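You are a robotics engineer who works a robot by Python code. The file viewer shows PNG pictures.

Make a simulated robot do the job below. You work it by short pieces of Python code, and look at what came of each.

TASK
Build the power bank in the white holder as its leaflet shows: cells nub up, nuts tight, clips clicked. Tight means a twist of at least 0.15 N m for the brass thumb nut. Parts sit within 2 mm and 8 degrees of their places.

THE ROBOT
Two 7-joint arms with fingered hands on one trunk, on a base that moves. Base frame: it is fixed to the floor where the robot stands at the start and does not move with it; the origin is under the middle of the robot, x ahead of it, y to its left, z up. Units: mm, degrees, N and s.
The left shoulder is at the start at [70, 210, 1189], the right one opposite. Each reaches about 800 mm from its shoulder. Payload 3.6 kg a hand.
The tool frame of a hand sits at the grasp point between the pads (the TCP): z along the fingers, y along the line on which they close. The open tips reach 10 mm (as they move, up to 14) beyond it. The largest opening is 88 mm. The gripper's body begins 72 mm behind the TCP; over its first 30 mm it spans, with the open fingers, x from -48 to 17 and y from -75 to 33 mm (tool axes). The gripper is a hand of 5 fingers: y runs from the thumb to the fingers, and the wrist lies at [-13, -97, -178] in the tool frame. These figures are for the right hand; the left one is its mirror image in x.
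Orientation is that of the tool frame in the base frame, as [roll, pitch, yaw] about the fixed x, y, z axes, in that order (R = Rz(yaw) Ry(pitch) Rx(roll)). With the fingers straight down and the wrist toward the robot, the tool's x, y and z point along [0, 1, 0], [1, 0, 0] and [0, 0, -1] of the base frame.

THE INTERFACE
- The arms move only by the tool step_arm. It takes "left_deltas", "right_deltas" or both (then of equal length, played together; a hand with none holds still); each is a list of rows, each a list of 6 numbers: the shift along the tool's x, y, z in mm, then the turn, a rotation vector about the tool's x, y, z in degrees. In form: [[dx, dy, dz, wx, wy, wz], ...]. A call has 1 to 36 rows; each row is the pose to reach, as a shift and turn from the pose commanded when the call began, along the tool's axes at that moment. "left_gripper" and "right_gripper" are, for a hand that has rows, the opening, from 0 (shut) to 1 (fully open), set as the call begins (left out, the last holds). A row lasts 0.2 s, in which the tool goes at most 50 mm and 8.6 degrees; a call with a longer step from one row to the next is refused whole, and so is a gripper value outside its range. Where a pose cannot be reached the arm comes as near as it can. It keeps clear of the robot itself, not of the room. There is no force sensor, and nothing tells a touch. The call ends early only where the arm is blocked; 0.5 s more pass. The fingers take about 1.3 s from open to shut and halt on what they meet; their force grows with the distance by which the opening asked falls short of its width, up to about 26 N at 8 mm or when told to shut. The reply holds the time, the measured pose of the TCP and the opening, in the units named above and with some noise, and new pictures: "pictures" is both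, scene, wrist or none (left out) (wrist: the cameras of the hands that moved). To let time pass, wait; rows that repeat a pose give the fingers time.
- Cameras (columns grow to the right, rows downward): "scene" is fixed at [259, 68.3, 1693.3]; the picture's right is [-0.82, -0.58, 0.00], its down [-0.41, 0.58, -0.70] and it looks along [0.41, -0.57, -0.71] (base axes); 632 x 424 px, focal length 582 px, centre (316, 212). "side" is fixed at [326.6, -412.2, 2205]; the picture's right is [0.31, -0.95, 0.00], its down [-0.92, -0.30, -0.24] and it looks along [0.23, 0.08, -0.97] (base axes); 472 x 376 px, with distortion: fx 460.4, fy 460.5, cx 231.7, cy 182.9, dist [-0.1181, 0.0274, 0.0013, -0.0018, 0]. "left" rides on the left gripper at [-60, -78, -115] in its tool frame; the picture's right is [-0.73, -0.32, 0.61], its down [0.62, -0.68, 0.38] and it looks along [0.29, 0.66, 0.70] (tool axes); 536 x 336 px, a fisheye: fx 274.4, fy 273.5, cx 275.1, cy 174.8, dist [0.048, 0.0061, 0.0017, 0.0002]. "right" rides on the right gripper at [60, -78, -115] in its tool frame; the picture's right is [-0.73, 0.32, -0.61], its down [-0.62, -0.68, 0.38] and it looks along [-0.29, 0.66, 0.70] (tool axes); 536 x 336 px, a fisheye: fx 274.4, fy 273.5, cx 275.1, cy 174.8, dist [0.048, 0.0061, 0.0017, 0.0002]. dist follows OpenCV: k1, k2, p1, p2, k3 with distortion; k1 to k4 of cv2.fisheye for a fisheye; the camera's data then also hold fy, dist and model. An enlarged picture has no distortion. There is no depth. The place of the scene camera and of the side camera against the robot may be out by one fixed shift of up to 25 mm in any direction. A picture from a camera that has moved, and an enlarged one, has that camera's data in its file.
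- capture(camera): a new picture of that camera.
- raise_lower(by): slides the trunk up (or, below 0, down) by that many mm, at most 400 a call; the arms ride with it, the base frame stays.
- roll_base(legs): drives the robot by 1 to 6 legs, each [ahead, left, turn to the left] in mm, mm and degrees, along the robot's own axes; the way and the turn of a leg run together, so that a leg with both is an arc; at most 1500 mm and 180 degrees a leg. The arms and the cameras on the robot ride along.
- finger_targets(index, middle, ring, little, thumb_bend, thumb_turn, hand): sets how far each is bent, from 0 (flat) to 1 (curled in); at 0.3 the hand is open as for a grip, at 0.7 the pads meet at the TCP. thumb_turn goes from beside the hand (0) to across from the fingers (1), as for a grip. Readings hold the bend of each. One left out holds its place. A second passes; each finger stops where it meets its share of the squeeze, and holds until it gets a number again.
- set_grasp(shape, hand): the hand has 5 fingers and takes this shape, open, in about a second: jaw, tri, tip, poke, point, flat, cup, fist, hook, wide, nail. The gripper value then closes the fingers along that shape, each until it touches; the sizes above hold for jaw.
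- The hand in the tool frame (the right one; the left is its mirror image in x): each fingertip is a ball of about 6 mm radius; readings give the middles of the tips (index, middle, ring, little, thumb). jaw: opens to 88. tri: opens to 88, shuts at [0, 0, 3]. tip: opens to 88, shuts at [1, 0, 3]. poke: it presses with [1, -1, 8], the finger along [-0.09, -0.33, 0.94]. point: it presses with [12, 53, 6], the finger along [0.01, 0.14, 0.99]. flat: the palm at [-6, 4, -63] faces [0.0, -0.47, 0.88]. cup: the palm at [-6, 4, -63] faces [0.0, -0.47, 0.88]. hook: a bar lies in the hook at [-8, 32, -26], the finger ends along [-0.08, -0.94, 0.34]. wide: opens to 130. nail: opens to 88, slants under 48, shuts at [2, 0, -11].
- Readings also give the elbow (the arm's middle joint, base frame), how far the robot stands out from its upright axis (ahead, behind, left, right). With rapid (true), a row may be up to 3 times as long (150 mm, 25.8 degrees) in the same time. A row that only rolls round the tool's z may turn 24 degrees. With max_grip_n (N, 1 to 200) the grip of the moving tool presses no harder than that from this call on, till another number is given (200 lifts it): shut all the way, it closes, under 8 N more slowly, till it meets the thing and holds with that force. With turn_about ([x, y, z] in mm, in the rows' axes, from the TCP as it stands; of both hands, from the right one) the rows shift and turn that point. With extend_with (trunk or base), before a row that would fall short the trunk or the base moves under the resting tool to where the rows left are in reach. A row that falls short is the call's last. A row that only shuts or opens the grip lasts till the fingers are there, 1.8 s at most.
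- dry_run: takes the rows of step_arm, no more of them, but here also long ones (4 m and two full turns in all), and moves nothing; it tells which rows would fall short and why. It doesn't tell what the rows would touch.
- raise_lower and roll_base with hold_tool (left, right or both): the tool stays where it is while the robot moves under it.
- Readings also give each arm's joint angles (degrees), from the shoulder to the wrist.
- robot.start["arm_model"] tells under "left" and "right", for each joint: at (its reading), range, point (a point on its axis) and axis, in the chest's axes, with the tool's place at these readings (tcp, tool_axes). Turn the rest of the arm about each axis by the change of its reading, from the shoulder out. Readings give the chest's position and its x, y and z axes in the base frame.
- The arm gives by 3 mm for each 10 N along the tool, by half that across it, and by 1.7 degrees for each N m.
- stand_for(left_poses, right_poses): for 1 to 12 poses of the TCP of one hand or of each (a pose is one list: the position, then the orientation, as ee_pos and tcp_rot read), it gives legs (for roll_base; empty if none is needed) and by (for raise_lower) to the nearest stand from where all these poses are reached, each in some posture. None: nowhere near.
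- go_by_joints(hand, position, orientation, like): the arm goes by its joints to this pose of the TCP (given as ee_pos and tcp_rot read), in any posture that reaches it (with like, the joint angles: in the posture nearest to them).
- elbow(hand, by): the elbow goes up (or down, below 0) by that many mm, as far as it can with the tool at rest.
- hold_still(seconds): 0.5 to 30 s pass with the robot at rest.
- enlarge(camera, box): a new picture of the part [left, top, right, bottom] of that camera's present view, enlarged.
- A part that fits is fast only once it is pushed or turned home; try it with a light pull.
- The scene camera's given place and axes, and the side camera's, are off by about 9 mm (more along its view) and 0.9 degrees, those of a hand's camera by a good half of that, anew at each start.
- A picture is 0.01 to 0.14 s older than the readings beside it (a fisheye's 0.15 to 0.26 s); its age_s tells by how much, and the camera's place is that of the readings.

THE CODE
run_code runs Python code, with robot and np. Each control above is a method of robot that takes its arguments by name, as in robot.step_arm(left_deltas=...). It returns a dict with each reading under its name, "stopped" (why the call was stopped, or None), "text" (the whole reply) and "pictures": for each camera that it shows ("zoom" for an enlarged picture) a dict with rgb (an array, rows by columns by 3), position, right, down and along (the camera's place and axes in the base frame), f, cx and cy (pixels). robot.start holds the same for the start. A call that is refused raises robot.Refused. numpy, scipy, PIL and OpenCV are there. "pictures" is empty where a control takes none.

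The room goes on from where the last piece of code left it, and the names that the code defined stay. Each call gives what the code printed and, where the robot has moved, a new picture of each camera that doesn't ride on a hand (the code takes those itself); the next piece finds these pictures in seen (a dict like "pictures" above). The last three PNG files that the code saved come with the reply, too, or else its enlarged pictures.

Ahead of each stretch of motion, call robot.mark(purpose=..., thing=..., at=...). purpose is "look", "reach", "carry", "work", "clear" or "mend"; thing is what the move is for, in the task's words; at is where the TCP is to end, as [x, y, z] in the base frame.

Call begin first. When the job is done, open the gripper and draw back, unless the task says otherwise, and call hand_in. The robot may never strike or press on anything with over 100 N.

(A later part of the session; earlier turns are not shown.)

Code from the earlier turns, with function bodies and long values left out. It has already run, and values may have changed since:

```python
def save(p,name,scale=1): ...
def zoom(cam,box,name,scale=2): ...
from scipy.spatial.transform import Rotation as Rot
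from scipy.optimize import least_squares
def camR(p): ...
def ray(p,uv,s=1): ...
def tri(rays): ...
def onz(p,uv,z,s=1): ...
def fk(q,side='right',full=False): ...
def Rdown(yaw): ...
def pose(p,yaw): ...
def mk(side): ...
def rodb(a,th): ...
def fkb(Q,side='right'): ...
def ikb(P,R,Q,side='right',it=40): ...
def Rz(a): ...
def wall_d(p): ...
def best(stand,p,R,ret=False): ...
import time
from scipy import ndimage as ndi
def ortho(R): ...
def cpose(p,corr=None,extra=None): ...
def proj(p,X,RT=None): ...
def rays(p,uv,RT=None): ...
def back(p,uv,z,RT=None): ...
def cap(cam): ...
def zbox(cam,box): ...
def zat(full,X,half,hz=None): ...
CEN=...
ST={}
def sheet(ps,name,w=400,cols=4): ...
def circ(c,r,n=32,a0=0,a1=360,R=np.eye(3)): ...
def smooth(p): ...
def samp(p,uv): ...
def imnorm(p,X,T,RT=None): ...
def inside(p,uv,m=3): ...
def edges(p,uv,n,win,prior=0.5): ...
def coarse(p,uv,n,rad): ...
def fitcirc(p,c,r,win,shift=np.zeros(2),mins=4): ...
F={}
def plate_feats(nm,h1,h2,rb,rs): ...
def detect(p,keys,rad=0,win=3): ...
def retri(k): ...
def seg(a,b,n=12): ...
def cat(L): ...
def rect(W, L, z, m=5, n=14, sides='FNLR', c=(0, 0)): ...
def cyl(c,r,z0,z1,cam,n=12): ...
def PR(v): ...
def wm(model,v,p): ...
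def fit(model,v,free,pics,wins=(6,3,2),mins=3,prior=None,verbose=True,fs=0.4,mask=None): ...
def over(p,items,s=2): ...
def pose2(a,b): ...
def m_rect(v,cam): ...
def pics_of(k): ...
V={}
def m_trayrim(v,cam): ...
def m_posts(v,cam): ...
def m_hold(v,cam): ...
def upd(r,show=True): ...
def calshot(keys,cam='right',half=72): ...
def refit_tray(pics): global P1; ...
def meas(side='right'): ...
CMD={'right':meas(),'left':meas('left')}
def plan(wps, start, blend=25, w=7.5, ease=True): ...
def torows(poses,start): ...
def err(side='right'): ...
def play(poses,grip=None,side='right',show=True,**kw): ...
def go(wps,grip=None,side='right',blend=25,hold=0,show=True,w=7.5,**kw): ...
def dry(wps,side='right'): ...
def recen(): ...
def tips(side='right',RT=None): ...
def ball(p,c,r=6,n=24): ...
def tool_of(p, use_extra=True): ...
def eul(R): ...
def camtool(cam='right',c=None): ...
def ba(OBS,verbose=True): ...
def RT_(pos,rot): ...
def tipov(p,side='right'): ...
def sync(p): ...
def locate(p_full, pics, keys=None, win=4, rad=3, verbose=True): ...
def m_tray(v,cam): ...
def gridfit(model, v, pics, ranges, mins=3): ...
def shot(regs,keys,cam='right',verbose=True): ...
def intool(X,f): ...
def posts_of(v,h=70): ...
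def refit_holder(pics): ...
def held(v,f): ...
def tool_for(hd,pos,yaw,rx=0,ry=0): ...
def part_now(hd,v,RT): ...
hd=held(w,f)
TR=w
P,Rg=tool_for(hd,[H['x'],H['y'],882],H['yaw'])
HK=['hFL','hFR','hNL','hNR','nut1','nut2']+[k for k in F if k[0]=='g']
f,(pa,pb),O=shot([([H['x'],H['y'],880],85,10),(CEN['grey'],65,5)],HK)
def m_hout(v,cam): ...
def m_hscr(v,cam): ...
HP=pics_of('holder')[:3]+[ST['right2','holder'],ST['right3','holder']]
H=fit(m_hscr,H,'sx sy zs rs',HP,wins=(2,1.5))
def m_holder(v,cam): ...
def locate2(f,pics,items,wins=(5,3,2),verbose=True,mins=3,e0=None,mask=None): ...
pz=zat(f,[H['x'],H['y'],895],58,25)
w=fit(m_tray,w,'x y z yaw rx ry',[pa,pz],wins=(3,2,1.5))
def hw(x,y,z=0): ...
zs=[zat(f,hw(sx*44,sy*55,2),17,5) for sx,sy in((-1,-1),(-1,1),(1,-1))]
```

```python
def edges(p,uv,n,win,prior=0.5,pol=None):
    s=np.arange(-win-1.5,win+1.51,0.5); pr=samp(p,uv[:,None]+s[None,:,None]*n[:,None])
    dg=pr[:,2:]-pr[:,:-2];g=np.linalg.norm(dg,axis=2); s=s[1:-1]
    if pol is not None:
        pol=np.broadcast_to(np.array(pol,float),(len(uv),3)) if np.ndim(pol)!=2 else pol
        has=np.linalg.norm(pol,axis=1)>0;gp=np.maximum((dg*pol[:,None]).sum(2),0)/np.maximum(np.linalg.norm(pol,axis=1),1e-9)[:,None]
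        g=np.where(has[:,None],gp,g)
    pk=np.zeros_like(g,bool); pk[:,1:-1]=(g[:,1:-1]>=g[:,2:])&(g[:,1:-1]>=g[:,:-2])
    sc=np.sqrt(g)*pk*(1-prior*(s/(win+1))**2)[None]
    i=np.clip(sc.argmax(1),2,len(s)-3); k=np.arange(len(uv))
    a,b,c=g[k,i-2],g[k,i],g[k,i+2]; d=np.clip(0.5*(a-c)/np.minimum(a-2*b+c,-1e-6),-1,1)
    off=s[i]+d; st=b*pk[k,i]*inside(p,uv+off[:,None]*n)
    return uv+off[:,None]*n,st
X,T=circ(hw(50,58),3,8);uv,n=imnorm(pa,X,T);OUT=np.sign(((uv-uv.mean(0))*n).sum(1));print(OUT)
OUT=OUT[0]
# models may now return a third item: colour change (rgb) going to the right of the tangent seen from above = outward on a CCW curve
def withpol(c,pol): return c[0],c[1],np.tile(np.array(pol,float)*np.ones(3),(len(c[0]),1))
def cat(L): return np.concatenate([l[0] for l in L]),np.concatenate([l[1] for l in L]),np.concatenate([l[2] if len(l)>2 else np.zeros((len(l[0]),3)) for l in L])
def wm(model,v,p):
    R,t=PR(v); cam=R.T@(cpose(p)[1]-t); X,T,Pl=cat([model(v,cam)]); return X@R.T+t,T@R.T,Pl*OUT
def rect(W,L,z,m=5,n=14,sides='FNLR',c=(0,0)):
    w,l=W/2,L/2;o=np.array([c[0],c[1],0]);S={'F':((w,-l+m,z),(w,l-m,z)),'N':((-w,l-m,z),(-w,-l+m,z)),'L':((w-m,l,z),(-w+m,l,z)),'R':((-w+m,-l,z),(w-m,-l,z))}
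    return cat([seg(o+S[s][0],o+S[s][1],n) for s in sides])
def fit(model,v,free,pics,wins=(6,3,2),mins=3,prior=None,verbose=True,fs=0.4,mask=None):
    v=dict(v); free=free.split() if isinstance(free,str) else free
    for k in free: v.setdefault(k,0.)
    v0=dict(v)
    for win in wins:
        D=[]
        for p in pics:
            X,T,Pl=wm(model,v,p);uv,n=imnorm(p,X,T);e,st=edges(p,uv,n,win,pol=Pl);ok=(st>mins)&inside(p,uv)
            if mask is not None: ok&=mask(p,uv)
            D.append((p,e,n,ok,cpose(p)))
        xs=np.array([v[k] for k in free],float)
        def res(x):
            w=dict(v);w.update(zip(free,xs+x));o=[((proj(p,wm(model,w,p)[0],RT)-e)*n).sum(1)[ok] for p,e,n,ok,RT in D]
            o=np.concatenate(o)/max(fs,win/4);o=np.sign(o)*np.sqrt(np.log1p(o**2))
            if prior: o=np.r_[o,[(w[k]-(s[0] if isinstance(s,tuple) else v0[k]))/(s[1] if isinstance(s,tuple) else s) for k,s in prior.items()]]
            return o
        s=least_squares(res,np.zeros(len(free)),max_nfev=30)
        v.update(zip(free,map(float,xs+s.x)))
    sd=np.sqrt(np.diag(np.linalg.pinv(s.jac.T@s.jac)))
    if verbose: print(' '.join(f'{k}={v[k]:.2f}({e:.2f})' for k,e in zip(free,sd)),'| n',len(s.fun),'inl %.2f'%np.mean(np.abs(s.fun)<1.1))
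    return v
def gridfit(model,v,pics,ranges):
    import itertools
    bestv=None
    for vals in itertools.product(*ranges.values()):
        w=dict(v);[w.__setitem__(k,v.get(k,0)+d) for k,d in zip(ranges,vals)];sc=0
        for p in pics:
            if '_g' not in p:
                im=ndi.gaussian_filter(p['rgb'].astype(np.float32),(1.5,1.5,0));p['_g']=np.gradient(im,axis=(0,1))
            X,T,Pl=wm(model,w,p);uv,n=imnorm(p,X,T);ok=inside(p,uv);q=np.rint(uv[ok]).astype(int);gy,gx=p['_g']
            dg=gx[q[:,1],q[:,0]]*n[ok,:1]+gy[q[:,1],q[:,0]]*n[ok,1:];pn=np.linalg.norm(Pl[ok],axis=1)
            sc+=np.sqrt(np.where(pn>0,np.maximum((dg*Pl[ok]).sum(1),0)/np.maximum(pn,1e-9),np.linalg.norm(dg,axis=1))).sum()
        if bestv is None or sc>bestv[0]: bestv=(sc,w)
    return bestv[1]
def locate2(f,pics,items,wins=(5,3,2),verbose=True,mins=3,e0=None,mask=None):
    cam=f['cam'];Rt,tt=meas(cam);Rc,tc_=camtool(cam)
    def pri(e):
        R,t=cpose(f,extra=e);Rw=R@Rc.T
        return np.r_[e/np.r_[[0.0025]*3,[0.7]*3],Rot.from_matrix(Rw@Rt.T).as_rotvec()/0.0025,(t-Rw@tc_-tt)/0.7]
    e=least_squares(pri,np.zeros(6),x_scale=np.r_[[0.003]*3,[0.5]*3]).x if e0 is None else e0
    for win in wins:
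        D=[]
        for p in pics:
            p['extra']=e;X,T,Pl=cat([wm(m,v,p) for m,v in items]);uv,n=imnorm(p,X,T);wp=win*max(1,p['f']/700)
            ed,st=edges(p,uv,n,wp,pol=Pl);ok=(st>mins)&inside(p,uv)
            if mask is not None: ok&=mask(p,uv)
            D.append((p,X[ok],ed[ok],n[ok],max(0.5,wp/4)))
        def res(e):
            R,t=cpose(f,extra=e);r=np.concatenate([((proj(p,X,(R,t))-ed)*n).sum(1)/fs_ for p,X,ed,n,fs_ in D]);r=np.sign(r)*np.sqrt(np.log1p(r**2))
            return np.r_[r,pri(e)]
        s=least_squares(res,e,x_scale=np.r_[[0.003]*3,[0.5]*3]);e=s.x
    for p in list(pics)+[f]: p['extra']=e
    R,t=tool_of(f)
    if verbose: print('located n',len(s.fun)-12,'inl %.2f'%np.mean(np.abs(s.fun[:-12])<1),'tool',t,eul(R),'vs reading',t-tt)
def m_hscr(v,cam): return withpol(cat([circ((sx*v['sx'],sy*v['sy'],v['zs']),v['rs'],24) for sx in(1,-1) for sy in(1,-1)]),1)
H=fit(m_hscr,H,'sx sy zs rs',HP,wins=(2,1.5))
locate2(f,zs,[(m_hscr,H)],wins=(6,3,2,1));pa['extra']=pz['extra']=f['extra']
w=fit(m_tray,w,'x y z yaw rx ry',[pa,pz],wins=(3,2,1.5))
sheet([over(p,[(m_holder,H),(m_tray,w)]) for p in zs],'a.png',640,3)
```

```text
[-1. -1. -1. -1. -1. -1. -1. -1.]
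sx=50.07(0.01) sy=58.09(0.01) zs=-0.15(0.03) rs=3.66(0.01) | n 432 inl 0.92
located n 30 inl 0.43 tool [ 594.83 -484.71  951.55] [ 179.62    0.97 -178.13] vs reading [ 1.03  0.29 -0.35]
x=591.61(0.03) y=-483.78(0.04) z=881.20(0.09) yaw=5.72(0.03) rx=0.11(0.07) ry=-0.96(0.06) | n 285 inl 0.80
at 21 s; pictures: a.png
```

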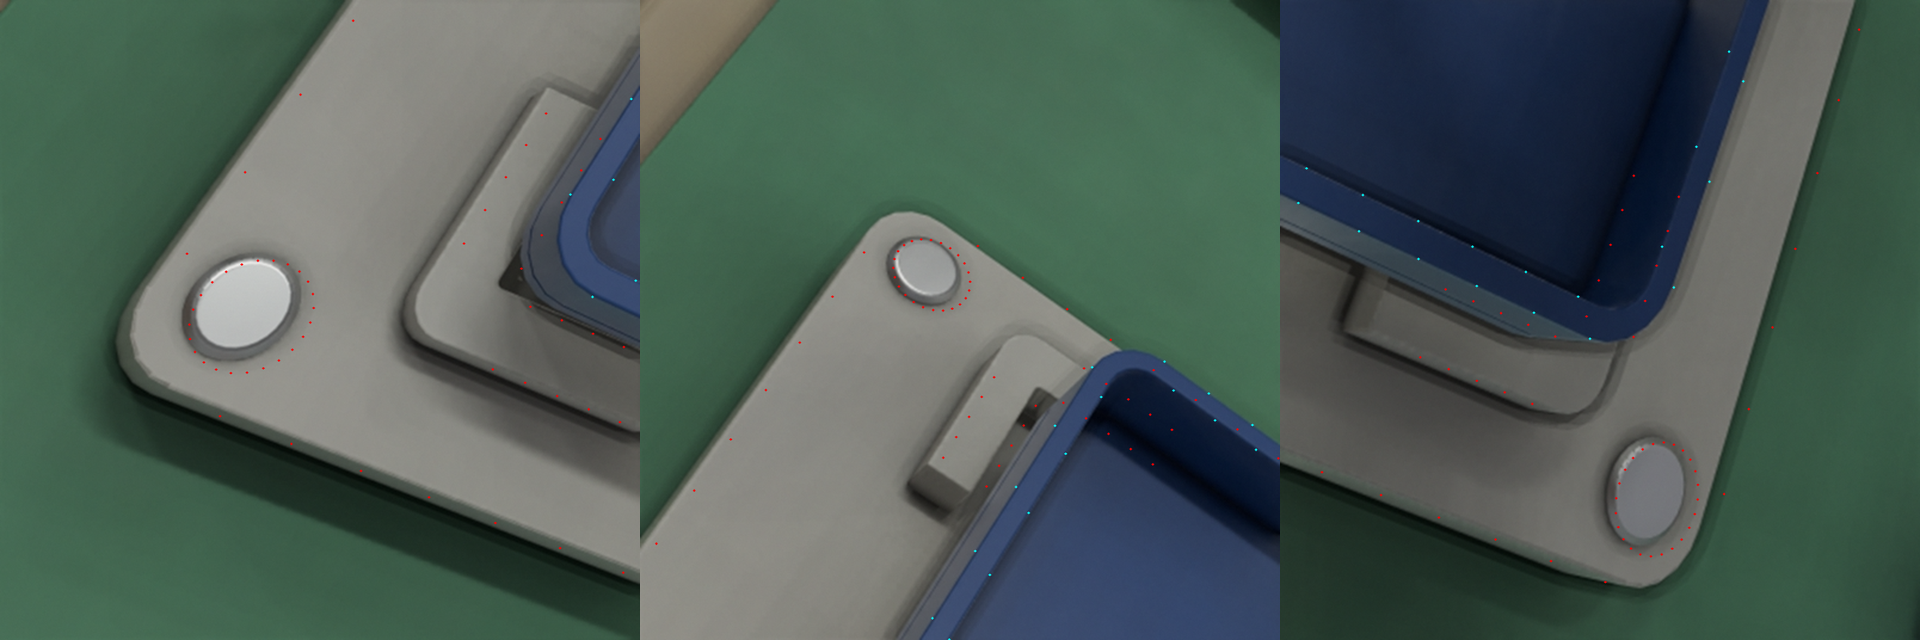

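```python
def m_circ(v,cam): return withpol(circ((0,0,0),v['r'],48),v.get('pol',0))
def findcirc(p,c,r,pol,rng_=1.5,step=0.25,verbose=False):
    v=dict(x=c[0],y=c[1],z=c[2],r=r,pol=pol);g=np.arange(-rng_,rng_+.01,step)
    v=gridfit(m_circ,v,[p],dict(x=g,y=g));return fit(m_circ,v,'x y r',[p],wins=(3,2),mins=2,verbose=verbose)
def locate_pts(f,pics,obs,verbose=True,sig=0.06):
    cam=f['cam'];Rt,tt=meas(cam);Rc,tc_=camtool(cam)
    def res(e):
        R,t=cpose(f,extra=e);r=np.concatenate([(proj(p,X,(R,t))[0]-uv)*np.linalg.norm(X-t)/p['f']/sig for p,X,uv in obs]);Rw=R@Rc.T
        return np.r_[r,e/np.r_[[0.0025]*3,[0.7]*3],Rot.from_matrix(Rw@Rt.T).as_rotvec()/0.0025,(t-Rw@tc_-tt)/0.7]
    s=least_squares(res,np.zeros(6),x_scale=np.r_[[0.003]*3,[0.5]*3])
    for p in list(pics)+[f]: p['extra']=s.x
    R,t=tool_of(f)
    if verbose: print('pts res',s.fun[:-12]*sig,'tool',t,eul(R),'vs reading',t-tt)
obs=[]
for p,(sx,sy) in zip(zs,((-1,-1),(-1,1),(1,-1))):
    X=hw(sx*50.0,sy*58.0,-0.5);c=findcirc(p,X,3.45,1,verbose=True);obs.append((p,X,proj(p,[c['x'],c['y'],c['z']])[0]))
    c=findcirc(p,hw(sx*50.0,sy*58.0,0.2),2.9,-1,verbose=True)
locate_pts(f,zs+[pa,pz],obs)
w=fit(m_tray,w,'x y z yaw rx ry',[pa,pz],wins=(5,3,2,1.5))
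sheet([over(p,[(m_holder,H),(m_tray,w)]) for p in zs],'a.png',640,3)
```

```text
x=549.36(0.01) y=-545.90(0.01) r=3.56(0.01) | n 47 inl 0.89
x=549.27(0.01) y=-545.79(0.01) r=2.78(0.01) | n 48 inl 0.77
x=535.33(0.02) y=-430.84(0.02) r=3.62(0.01) | n 48 inl 0.90
x=535.18(0.01) y=-430.93(0.01) r=2.86(0.01) | n 48 inl 1.00
x=649.57(0.03) y=-534.06(0.02) r=3.47(0.02) | n 24 inl 0.46
x=648.58(0.01) y=-533.72(0.01) r=3.02(0.01) | n 48 inl 0.83
pts res [-0.08  0.21  0.21 -0.   -0.09 -0.19] tool [ 595.88 -484.87  950.63] [ 179.29    0.82 -177.97] vs reading [ 2.08  0.13 -1.27]
x=592.44(0.03) y=-483.55(0.04) z=880.29(0.08) yaw=5.87(0.02) rx=0.47(0.06) ry=-0.82(0.05) | n 288 inl 0.86
at 21 s; pictures: a.png
```

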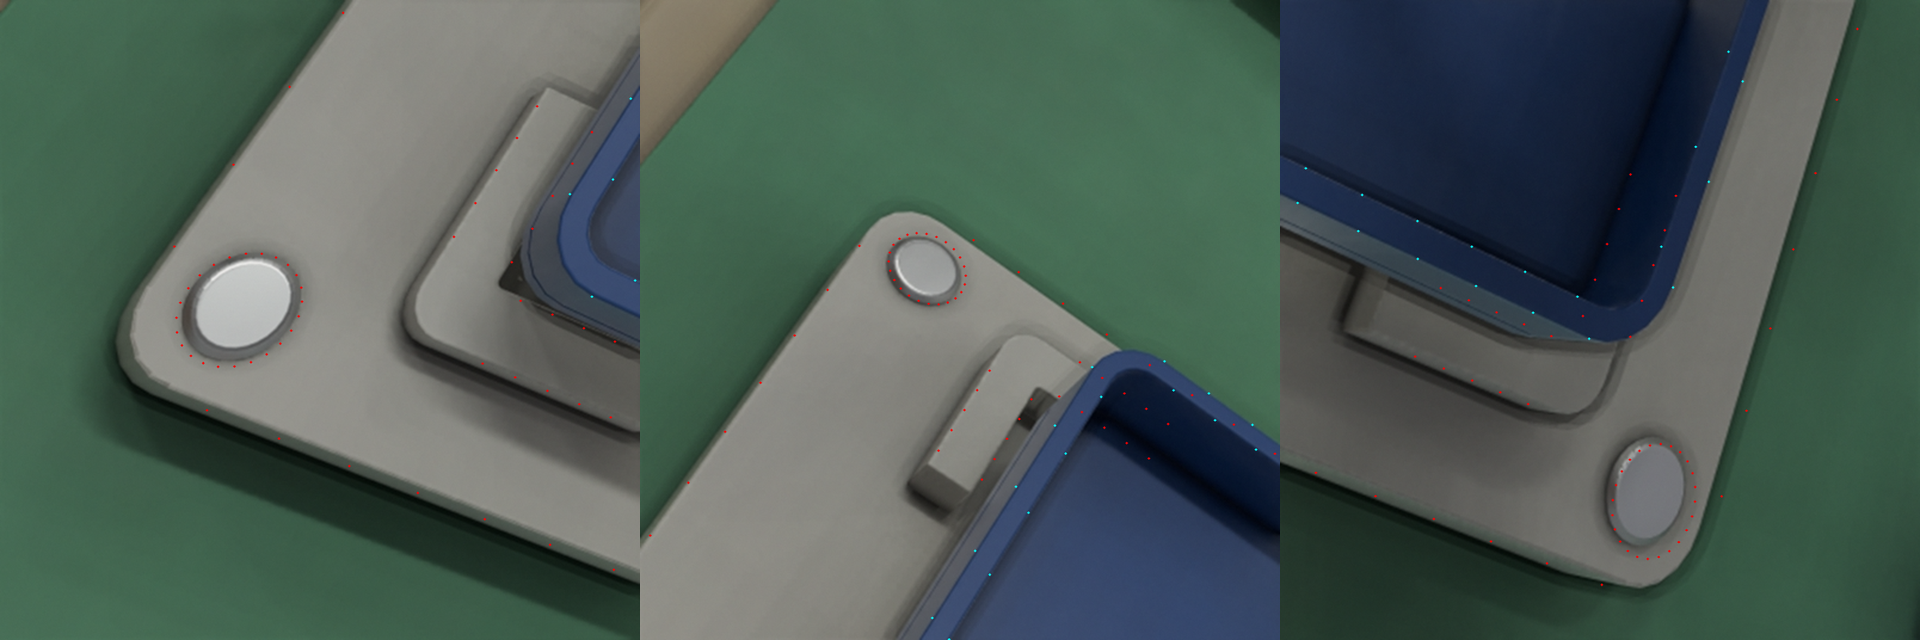

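```python
H.update(sx=50,sy=58,W=73,L=103,W2=112,L2=128,rs=3.5,zs=-0.5)
def loc_screws(f,extra_pics=(),which=((-1,-1),(-1,1),(1,-1),(1,1)),verbose=True,more=()):
    # start from the two readings, then lock on the screw tops
    cam=f['cam'];Rt,tt=meas(cam);Rc,tc_=camtool(cam)
    def pri(e):
        R,t=cpose(f,extra=e);Rw=R@Rc.T
        return np.r_[e/np.r_[[0.0025]*3,[0.7]*3],Rot.from_matrix(Rw@Rt.T).as_rotvec()/0.0025,(t-Rw@tc_-tt)/0.7]
    f['extra']=least_squares(pri,np.zeros(6),x_scale=np.r_[[0.003]*3,[0.5]*3]).x
    obs=[];ps=[]
    for sx,sy in which:
        X=hw(sx*50.0,sy*58.0,0.2);uv=proj(f,X)
        if not inside(f,uv,8)[0]: continue
        p=zat(f,X,12,3)
        if p is None: continue
        p['extra']=f['extra']
        c=findcirc(p,X,2.9,-1,rng_=2.0,step=0.33);Xc,T,Pl=wm(m_circ,c,p);u,n=imnorm(p,Xc,T);e,st=edges(p,u,n,2,pol=Pl)
        q=np.mean((np.linalg.norm(e-u,axis=1)<1.0)&(st>2))
        if verbose: print((sx,sy),'r %.2f q %.2f'%(c['r'],q),end='; ')
        if q>0.62 and abs(c['r']-2.9)<0.25: obs.append((p,X,proj(p,[c['x'],c['y'],c['z']])[0]));ps.append(p)
    obs+=list(more)
    if obs: locate_pts(f,ps+list(extra_pics),obs,verbose)
    else:
        for p in extra_pics: p['extra']=f['extra']
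    return obs
obs=loc_screws(f,zs+[pa,pz])
w.update(W=72,L=102)
w=fit(m_tray,w,'x y z yaw rx ry',[pa,pz],wins=(5,3,2,1.5))
sheet([over(p,[(m_holder,H),(m_tray,w)]) for p in zs],'a.png',640,3);print(H['x'],H['y'],H['yaw'])
```

```text
(-1, -1) r 2.85 q 0.35; (-1, 1) r 2.98 q 0.50; (1, 1) r 3.17 q 0.40; x=592.27(0.05) y=-482.47(0.05) z=878.97(0.10) yaw=5.81(0.03) rx=2.14(0.09) ry=-0.87(0.11) | n 202 inl 0.75
592.8740805471614 -482.31886559144624 7.038479255007073
at 21 s; pictures: a.png
```

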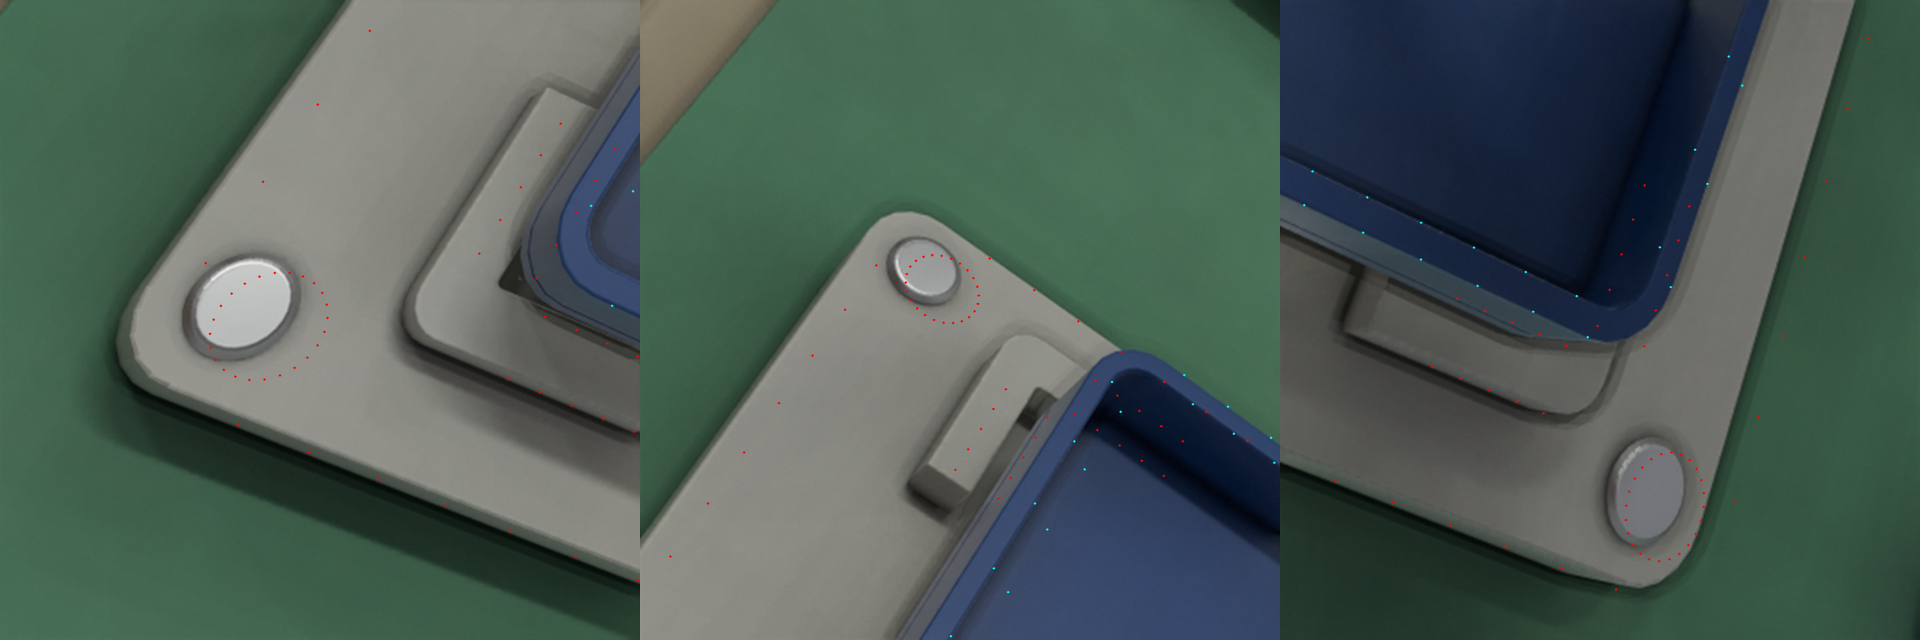

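```python
def grads(p):
    if '_g' not in p:
        im=ndi.gaussian_filter(p['rgb'].astype(np.float32),(1.5,1.5,0));p['_g']=np.gradient(im,axis=(0,1))
    return p['_g']
def shift_search(p,X,T,Pl,rad,step=1.5):
    uv,n=imnorm(p,X,T);gy,gx=grads(p);g=np.arange(-rad,rad+.1,step);D=np.stack(np.meshgrid(g,g),-1).reshape(-1,2)
    Hh,Ww=p['rgb'].shape[:2];q=np.rint(uv[None]+D[:,None]).astype(int);ok=(q[...,0]>=0)&(q[...,0]<Ww)&(q[...,1]>=0)&(q[...,1]<Hh)
    x=np.clip(q[...,0],0,Ww-1);y=np.clip(q[...,1],0,Hh-1);dg=gx[y,x]*n[None,:,:1]+gy[y,x]*n[None,:,1:];pn=np.linalg.norm(Pl,axis=1)
    sc=(np.sqrt(np.where(pn[None]>0,np.maximum((dg*Pl[None]).sum(2),0)/np.maximum(pn,1e-9),np.linalg.norm(dg,axis=2)))*ok).sum(1)
    return D[sc.argmax()]
def findcirc(p,c,r,pol,rng_=3,verbose=False):
    v=dict(x=c[0],y=c[1],z=c[2],r=r,pol=pol);sc=p['f']/np.linalg.norm(np.array(c)-p['position'])
    D=shift_search(p,*wm(m_circ,v,p),rng_*sc,max(1.5,sc*0.15));c2=back(p,proj(p,c)+D,c[2])[0];v.update(x=c2[0],y=c2[1])
    v=fit(m_circ,v,'x y r',[p],wins=(max(3,sc*0.25),2),mins=2,verbose=verbose)
    Xc,T,Pl=wm(m_circ,v,p);u,n=imnorm(p,Xc,T);e,st=edges(p,u,n,2,pol=Pl);v['q']=np.mean((np.linalg.norm(e-u,axis=1)<max(1.0,0.08*sc))&(st>2))
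    return v
BIAS=[np.zeros(3)]
def prior_pose(f,bias=None):
    cam=f['cam'];Rt,tt=meas(cam);Rc,tc_=camtool(cam)
    def pri(e):
        R,t=cpose(f,extra=e);Rw=R@Rc.T
        return np.r_[e/np.r_[[0.0025]*3,[0.7]*3],Rot.from_matrix(Rw@Rt.T).as_rotvec()/0.0025,(t-Rw@tc_-tt)/0.7]
    e=least_squares(pri,np.zeros(6),x_scale=np.r_[[0.003]*3,[0.5]*3]).x
    if bias is not None: e[3:]+=ortho(camR(f)).T@bias
    f['extra']=e
def locate_pts(f,pics,obs,verbose=True,sig=0.06):
    cam=f['cam'];Rt,tt=meas(cam);Rc,tc_=camtool(cam)
    def res(e):
        R,t=cpose(f,extra=e);r=np.concatenate([(proj(p,X,(R,t))[0]-uv)*np.linalg.norm(X-t)/p['f']/sig for p,X,uv in obs]);Rw=R@Rc.T
        return np.r_[r,e/np.r_[[0.004]*3,[1.8]*3],Rot.from_matrix(Rw@Rt.T).as_rotvec()/0.004,(t-Rw@tc_-tt)/1.8]
    s=least_squares(res,np.zeros(6),x_scale=np.r_[[0.003]*3,[0.5]*3])
    for p in list(pics)+[f]: p['extra']=s.x
    R,t=tool_of(f)
    if verbose: print('pts',len(obs),'max res %.2f'%np.abs(s.fun[:-12]*sig).max(),'tool',t,eul(R),'vs reading',t-tt)
def loc_screws(f,extra_pics=(),which=((-1,-1),(-1,1),(1,-1),(1,1)),verbose=True,more=()):
    prior_pose(f);obs=[];ps=[]
    for sx,sy in which:
        X=hw(sx*50.0,sy*58.0,0.2);uv=proj(f,X)
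        if not inside(f,uv,3)[0]: continue
        p=zat(f,X,14,3)
        if p is None: continue
        p['extra']=f['extra'];c=findcirc(p,X,2.9,-1,rng_=4)
        if verbose: print((sx,sy),'r %.2f q %.2f'%(c['r'],c['q']),end='; ')
        if c['q']>0.62 and abs(c['r']-2.9)<0.25: obs.append((p,X,proj(p,[c['x'],c['y'],c['z']])[0]));ps.append(p)
    obs+=list(more)
    if obs: locate_pts(f,ps+list(extra_pics),obs,verbose)
    else:
        for p in extra_pics: p['extra']=f['extra']
    return obs
obs=loc_screws(f,zs+[pa,pz])
w.update(x=592.4,y=-483.5,z=881.2,rx=0.2,ry=-1,yaw=5.8)
w=gridfit(m_tray,w,[pz],dict(x=np.arange(-1,1.1,.33),y=np.arange(-1,1.1,.33)))
w=fit(m_tray,w,'x y z yaw rx ry',[pa,pz],wins=(3,2,1.5))
sheet([over(p,[(m_holder,H),(m_tray,w)]) for p in zs],'a.png',640,3)
```

```text
(-1, -1) r 2.79 q 0.83; (-1, 1) r 2.87 q 1.00; (1, 1) r 2.86 q 0.38; pts 2 max res 0.00 tool [ 595.77 -484.87  952.12] [ 179.68    1.02 -178.09] vs reading [1.97 0.13 0.22]
x=592.53(0.03) y=-484.11(0.04) z=881.97(0.08) yaw=5.74(0.02) rx=0.03(0.06) ry=-0.98(0.05) | n 288 inl 0.83
at 21 s; pictures: a.png
```

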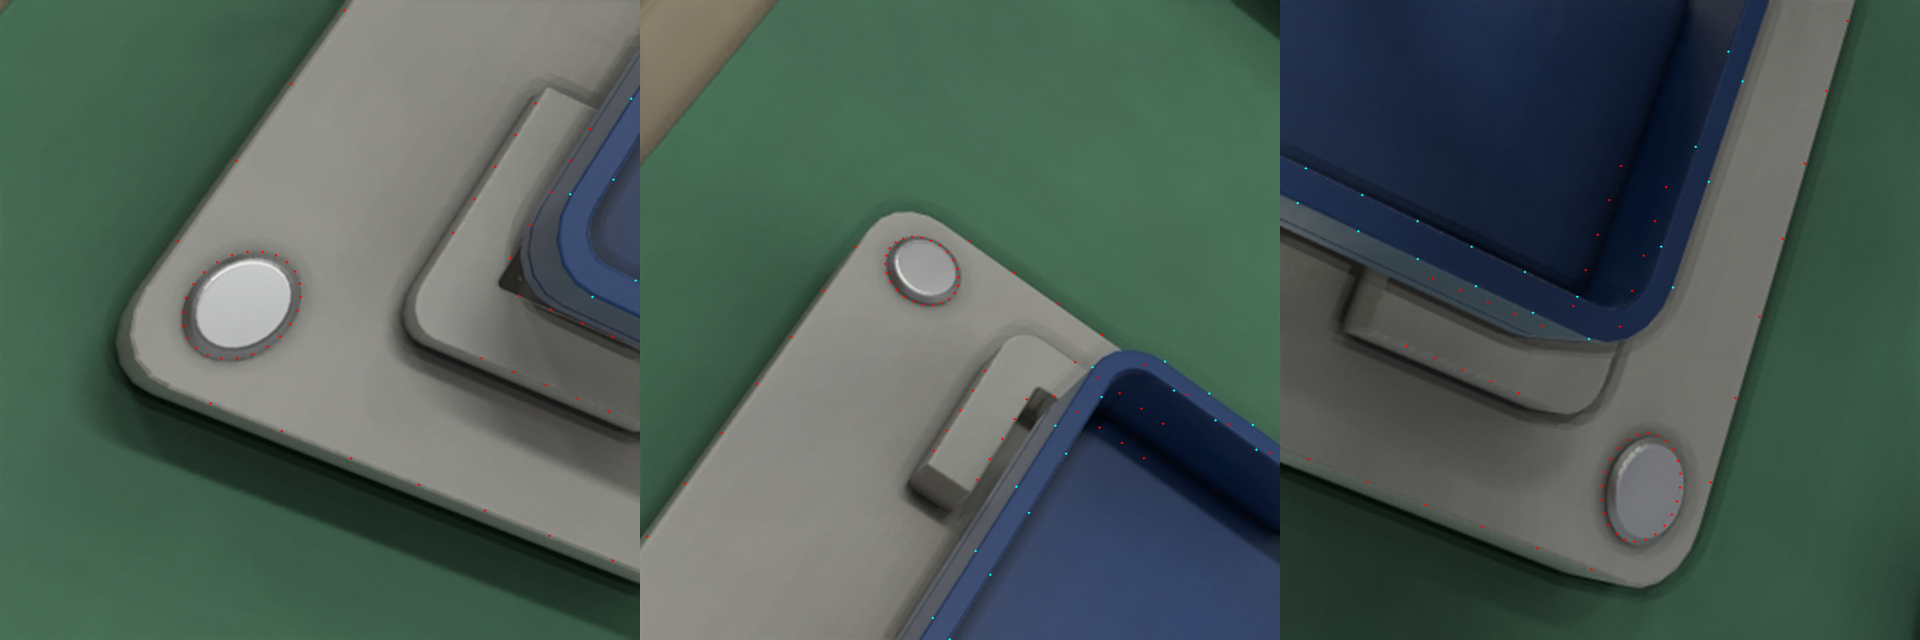

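```python
def loc_screws(f,extra_pics=(),which=((-1,-1),(-1,1),(1,-1),(1,1)),verbose=True,more=()):
    prior_pose(f);obs=[];ps=[]
    for sx,sy in which:
        X=hw(sx*50.0,sy*58.0,0.2);uv=proj(f,X)
        if not inside(f,uv,-25)[0]: continue
        try: p=zat(f,X,14,3) if inside(f,uv,5)[0] else zat(f,X,26,5)
        except Exception: p=None
        if p is None: continue
        p['extra']=f['extra']
        if not inside(p,proj(p,X),15)[0]: continue
        c=findcirc(p,X,2.9,-1,rng_=4)
        if verbose: print((sx,sy),'r %.2f q %.2f'%(c['r'],c['q']),end='; ')
        if c['q']>0.62 and abs(c['r']-2.9)<0.25: obs.append((p,X,proj(p,[c['x'],c['y'],c['z']])[0]));ps.append(p)
    obs+=list(more)
    if obs: locate_pts(f,ps+list(extra_pics),obs,verbose)
    else:
        for p in extra_pics: p['extra']=f['extra']
    return obs
obs=loc_screws(f,zs+[pa,pz]);w=fit(m_tray,w,'x y z yaw rx ry',[pa,pz],wins=(3,2,1.5))
sync(f);hd=held(w,f);P,Rg=tool_for(hd,[H['x'],H['y'],878.5],H['yaw']);print(P-CMD['right'][1])
go([(P,Rg,2)],hold=2,w=1)
time.sleep(0.3);f=cap('right');prior_pose(f);pa=zat(f,hw(0,0,8),85,10);pz=zat(f,hw(0,0,20),58,25)
obs=loc_screws(f,[pa,pz]);w=part_now(hd,w,tool_of(f));w=fit(m_tray,w,'x y z yaw rx ry',[pa,pz],wins=(4,3,2,1.5))
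save(over(pa,[(m_holder,H),(m_tray,w)]),'a.png')
```

```text
(-1, -1) r 2.79 q 0.83; (-1, 1) r 2.87 q 1.00; (1, -1) r 3.01 q 0.83; (1, 1) r 2.90 q 0.38; pts 3 max res 0.04 tool [ 595.91 -485.01  951.71] [ 179.5     0.92 -178.06] vs reading [ 2.11 -0.01 -0.19]
x=592.55(0.03) y=-484.04(0.04) z=881.56(0.08) yaw=5.77(0.02) rx=0.21(0.06) ry=-0.90(0.05) | n 288 inl 0.83
[ 1.4   2.19 -3.12]
t 22.3 stop None pos [596.2, -481.2, 948.5] rot [180.0, -0.2, -177.1] open 41.5 q [32.4, 99.2, -78.6, 100.4, 141.9, -48.8, -115.9] elbow [410.2, -595.7, 1339.5] chest z 1317.1
   off cmd [-1.12  1.62 -0.09] [-0.24  0.23 -0.31]
(-1, -1) r 2.78 q 0.85; (-1, 1) r 2.86 q 1.00; (1, -1) r 3.01 q 0.83; (1, 1) r 2.95 q 0.96; pts 4 max res 0.05 tool [ 596.67 -481.54  948.11] [ 179.93   -0.14 -177.07] vs reading [ 0.47 -0.34 -0.39]
x=591.99(0.03) y=-481.24(0.04) z=878.00(0.08) yaw=7.05(0.02) rx=-0.17(0.06) ry=0.31(0.06) | n 296 inl 0.83
at 22 s; pictures: scene, side, a.png
```

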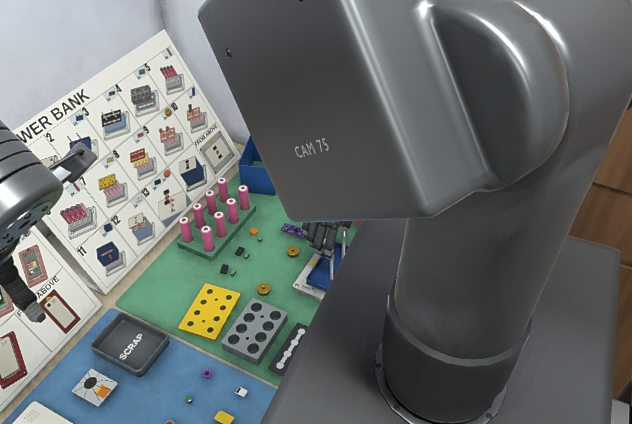

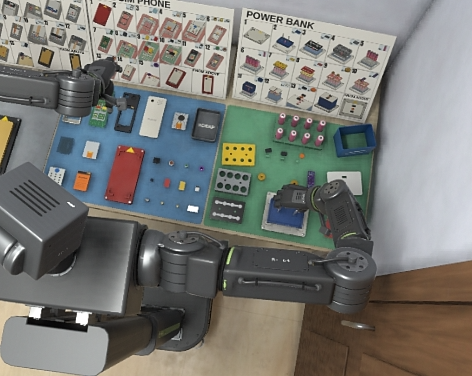

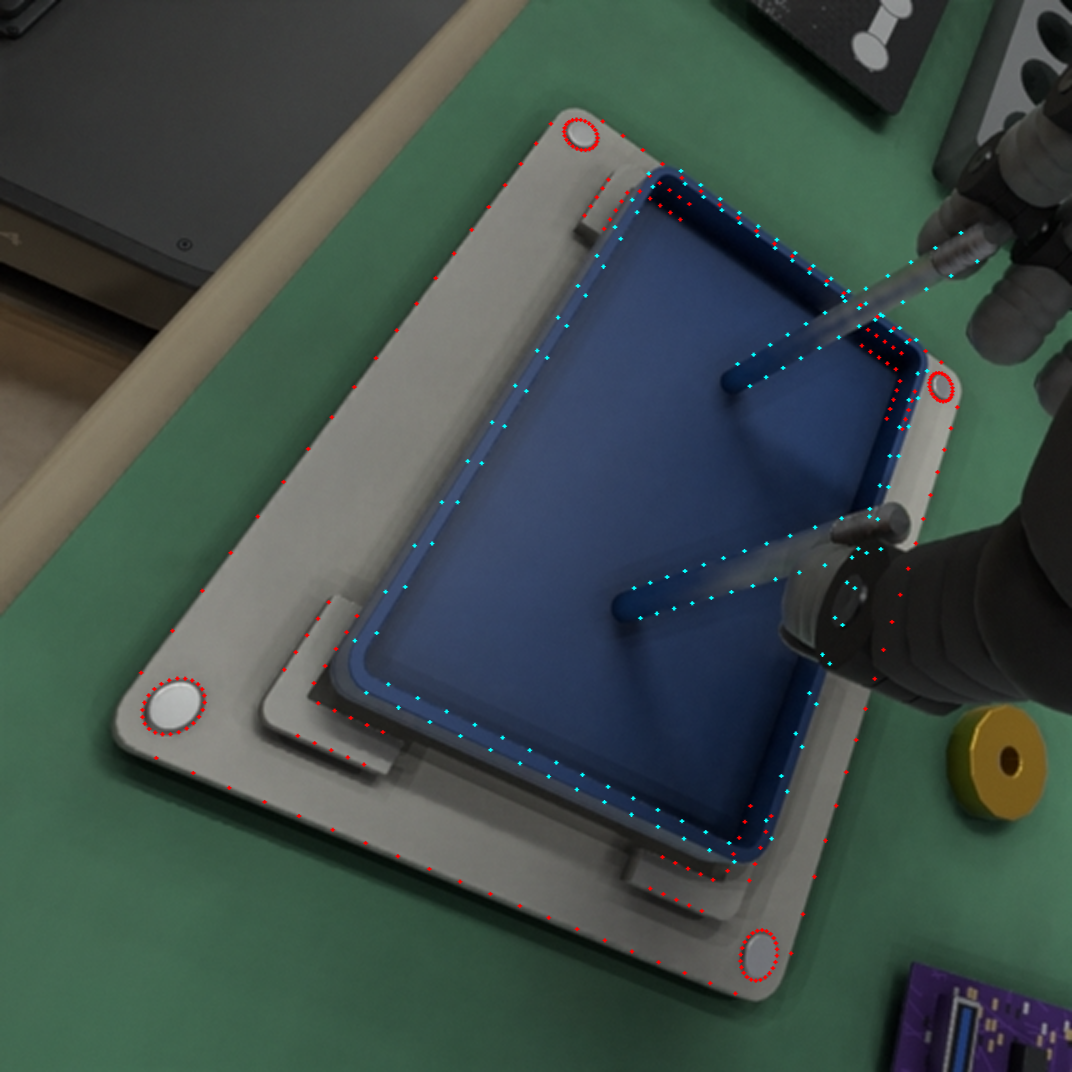

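```python
def nudge(d,dR=None,hold=2,v=2,w=1,**kw):
    R,t=CMD['right'];return go([(t+np.array(d,float),R if dR is None else dR@R,v)],hold=hold,w=w,**kw)
def look_tray(w):
    time.sleep(0.3);f=cap('right');prior_pose(f);pa=zat(f,hw(0,0,8),85,10);pz=zat(f,hw(0,0,20),58,25)
    obs=loc_screws(f,[pa,pz]);w=part_now(hd,w,tool_of(f));w=fit(m_tray,w,'x y z yaw rx ry',[pa,pz],wins=(4,3,2,1.5));return f,pa,w
sync(f);hd=held(w,f)
nudge([H['x']-w['x'],H['y']-w['y'],-0.3],hold=3)
f,pa,w=look_tray(w);print('err',w['x']-H['x'],w['y']-H['y'])
```

```text
t 23.2 stop None pos [598.0, -481.3, 947.9] rot [180.0, -0.1, -177.1] open 41.5 q [32.5, 99.0, -78.7, 99.9, 142.1, -49.0, -116.2] elbow [411.7, -594.0, 1339.1] chest z 1317.1
   off cmd [0.45 1.31 0.09] [-0.07 -0.04 -0.03]
(-1, -1) r 2.79 q 0.85; (-1, 1) r 2.88 q 1.00; (1, -1) r 3.02 q 0.85; (1, 1) r 2.97 q 0.94; pts 4 max res 0.04 tool [ 597.71 -483.02  946.94] [ 179.95   -0.13 -177.1 ] vs reading [-0.29 -1.72 -0.96]
x=594.10(0.04) y=-482.63(0.04) z=876.80(0.09) yaw=6.97(0.03) rx=-0.24(0.07) ry=-0.58(0.06) | n 286 inl 0.81
err 1.226351572416661 -0.3114040531947353
at 23 s; pictures: scene, side, 202_zoom.png, 203_zoom.png, 204_zoom.png
```

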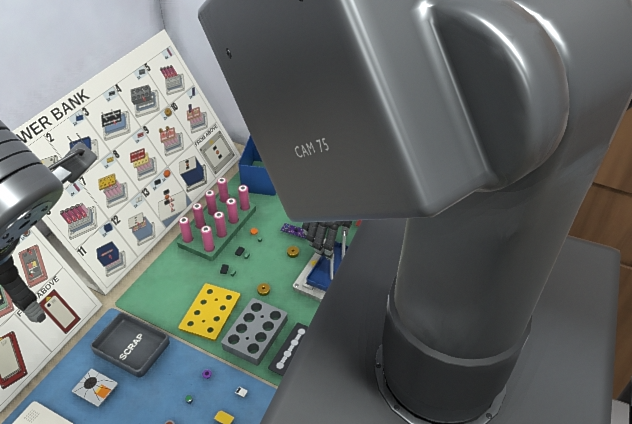

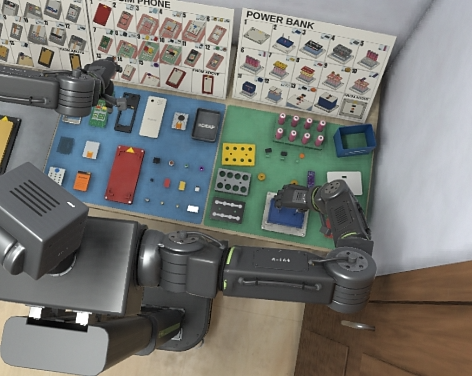

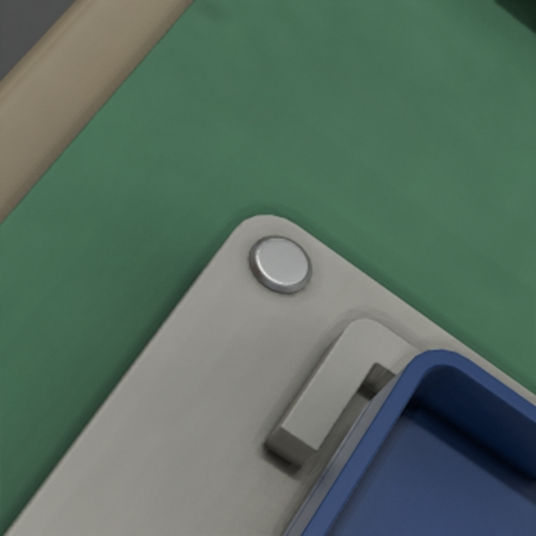

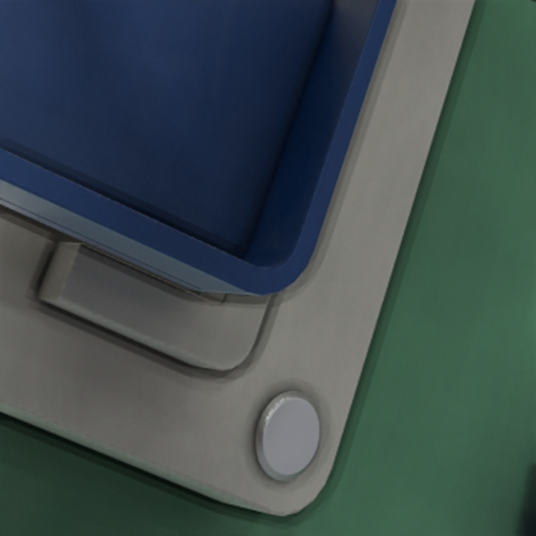

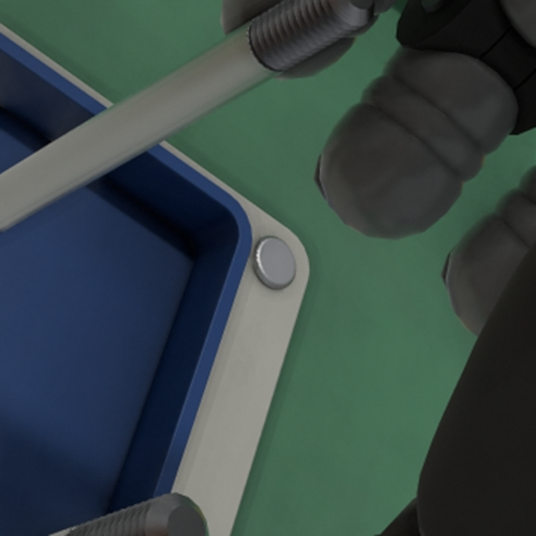

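```python
sync(f);R,p0=CMD['right'];d=np.array([-0.75,0.3,0])
go([(p0+d+[0,0,0.2],None,1),(p0+d+[0,0,-5.2],None,1.2)],hold=1,blend=0.1)
f,pa,w2=look_tray(w);print('err',w2['x']-H['x'],w2['y']-H['y'])
save(over(pa,[(m_holder,H),(m_tray,w2)]),'a.png')
```

```text
t 25.0 stop None pos [596.7, -481.3, 943.9] rot [180.0, -0.1, -177.1] open 41.5 q [32.3, 98.6, -78.9, 99.8, 142.0, -48.5, -116.4] elbow [410.3, -596.8, 1336.0] chest z 1317.1
   off cmd [-0.26  1.42  2.16] [-0.05 -0.03  0.  ]
(-1, -1) r 2.79 q 0.85; (-1, 1) r 2.87 q 1.00; (1, -1) r 3.02 q 0.88; (1, 1) r 2.96 q 0.98; pts 4 max res 0.05 tool [ 596.9  -481.81  943.28] [ 179.93   -0.1  -177.1 ] vs reading [ 0.2  -0.51 -0.62]
x=592.92(0.03) y=-481.96(0.04) z=873.30(0.09) yaw=7.07(0.02) rx=-0.34(0.06) ry=-0.41(0.06) | n 290 inl 0.82
err 0.044809076664591885 0.36288079899929926
at 25 s; pictures: scene, side, a.png
```

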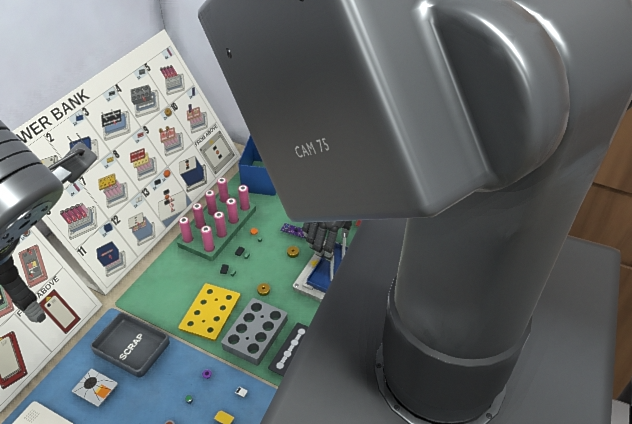

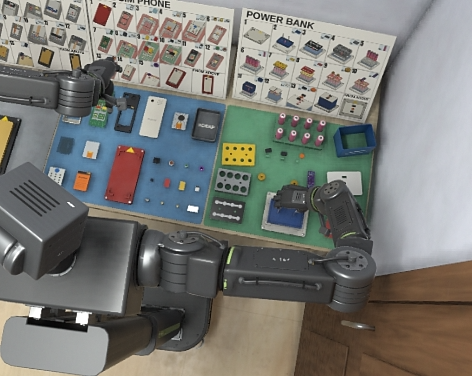

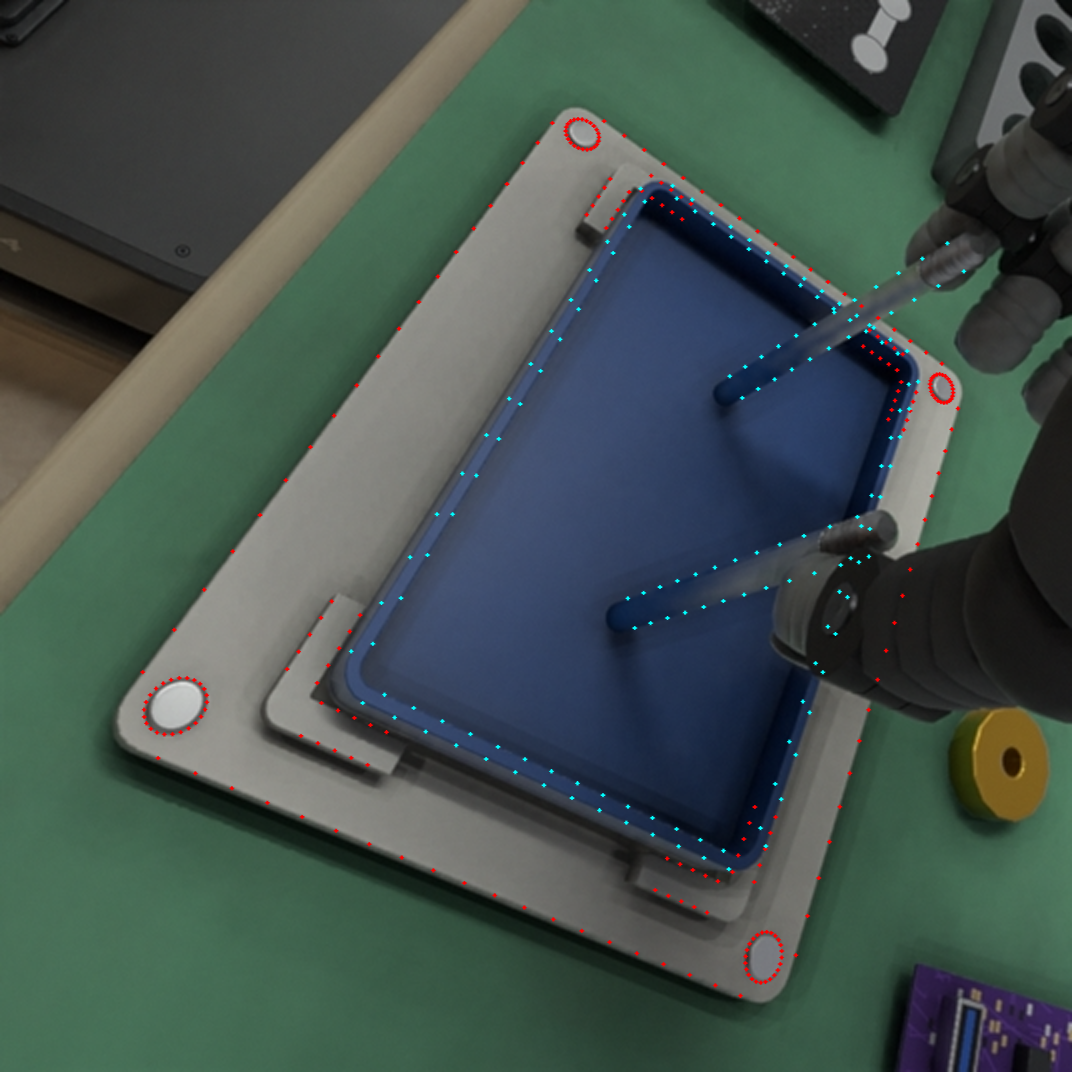

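```python
nudge([0,0,-2.2],hold=1)
f,pa,w2=look_tray(w);print('err',w2['x']-H['x'],w2['y']-H['y'])
save(over(pa,[(m_holder,H),(m_tray,w2)]),'a.png')
```

```text
t 25.8 stop None pos [596.3, -482.0, 942.0] rot [179.9, -0.1, -177.1] open 41.4 q [32.2, 98.3, -79.1, 99.3, 142.4, -48.6, -116.8] elbow [414.5, -593.3, 1333.3] chest z 1318.5
   off cmd [-0.66  0.72  2.46] [ 0.05 -0.03  0.  ]
(-1, -1) r 2.81 q 0.85; (-1, 1) r 2.87 q 1.00; (1, -1) r 3.01 q 0.88; (1, 1) r 2.96 q 1.00; pts 4 max res 0.05 tool [ 597.05 -482.16  942.25] [ 179.85   -0.11 -177.11] vs reading [ 0.75 -0.16  0.25]
x=592.69(0.03) y=-482.05(0.04) z=872.85(0.08) yaw=6.90(0.02) rx=0.05(0.06) ry=-0.16(0.06) | n 284 inl 0.84
err -0.18264210118934443 0.2737476604160065
at 26 s; pictures: scene, side, a.png
```

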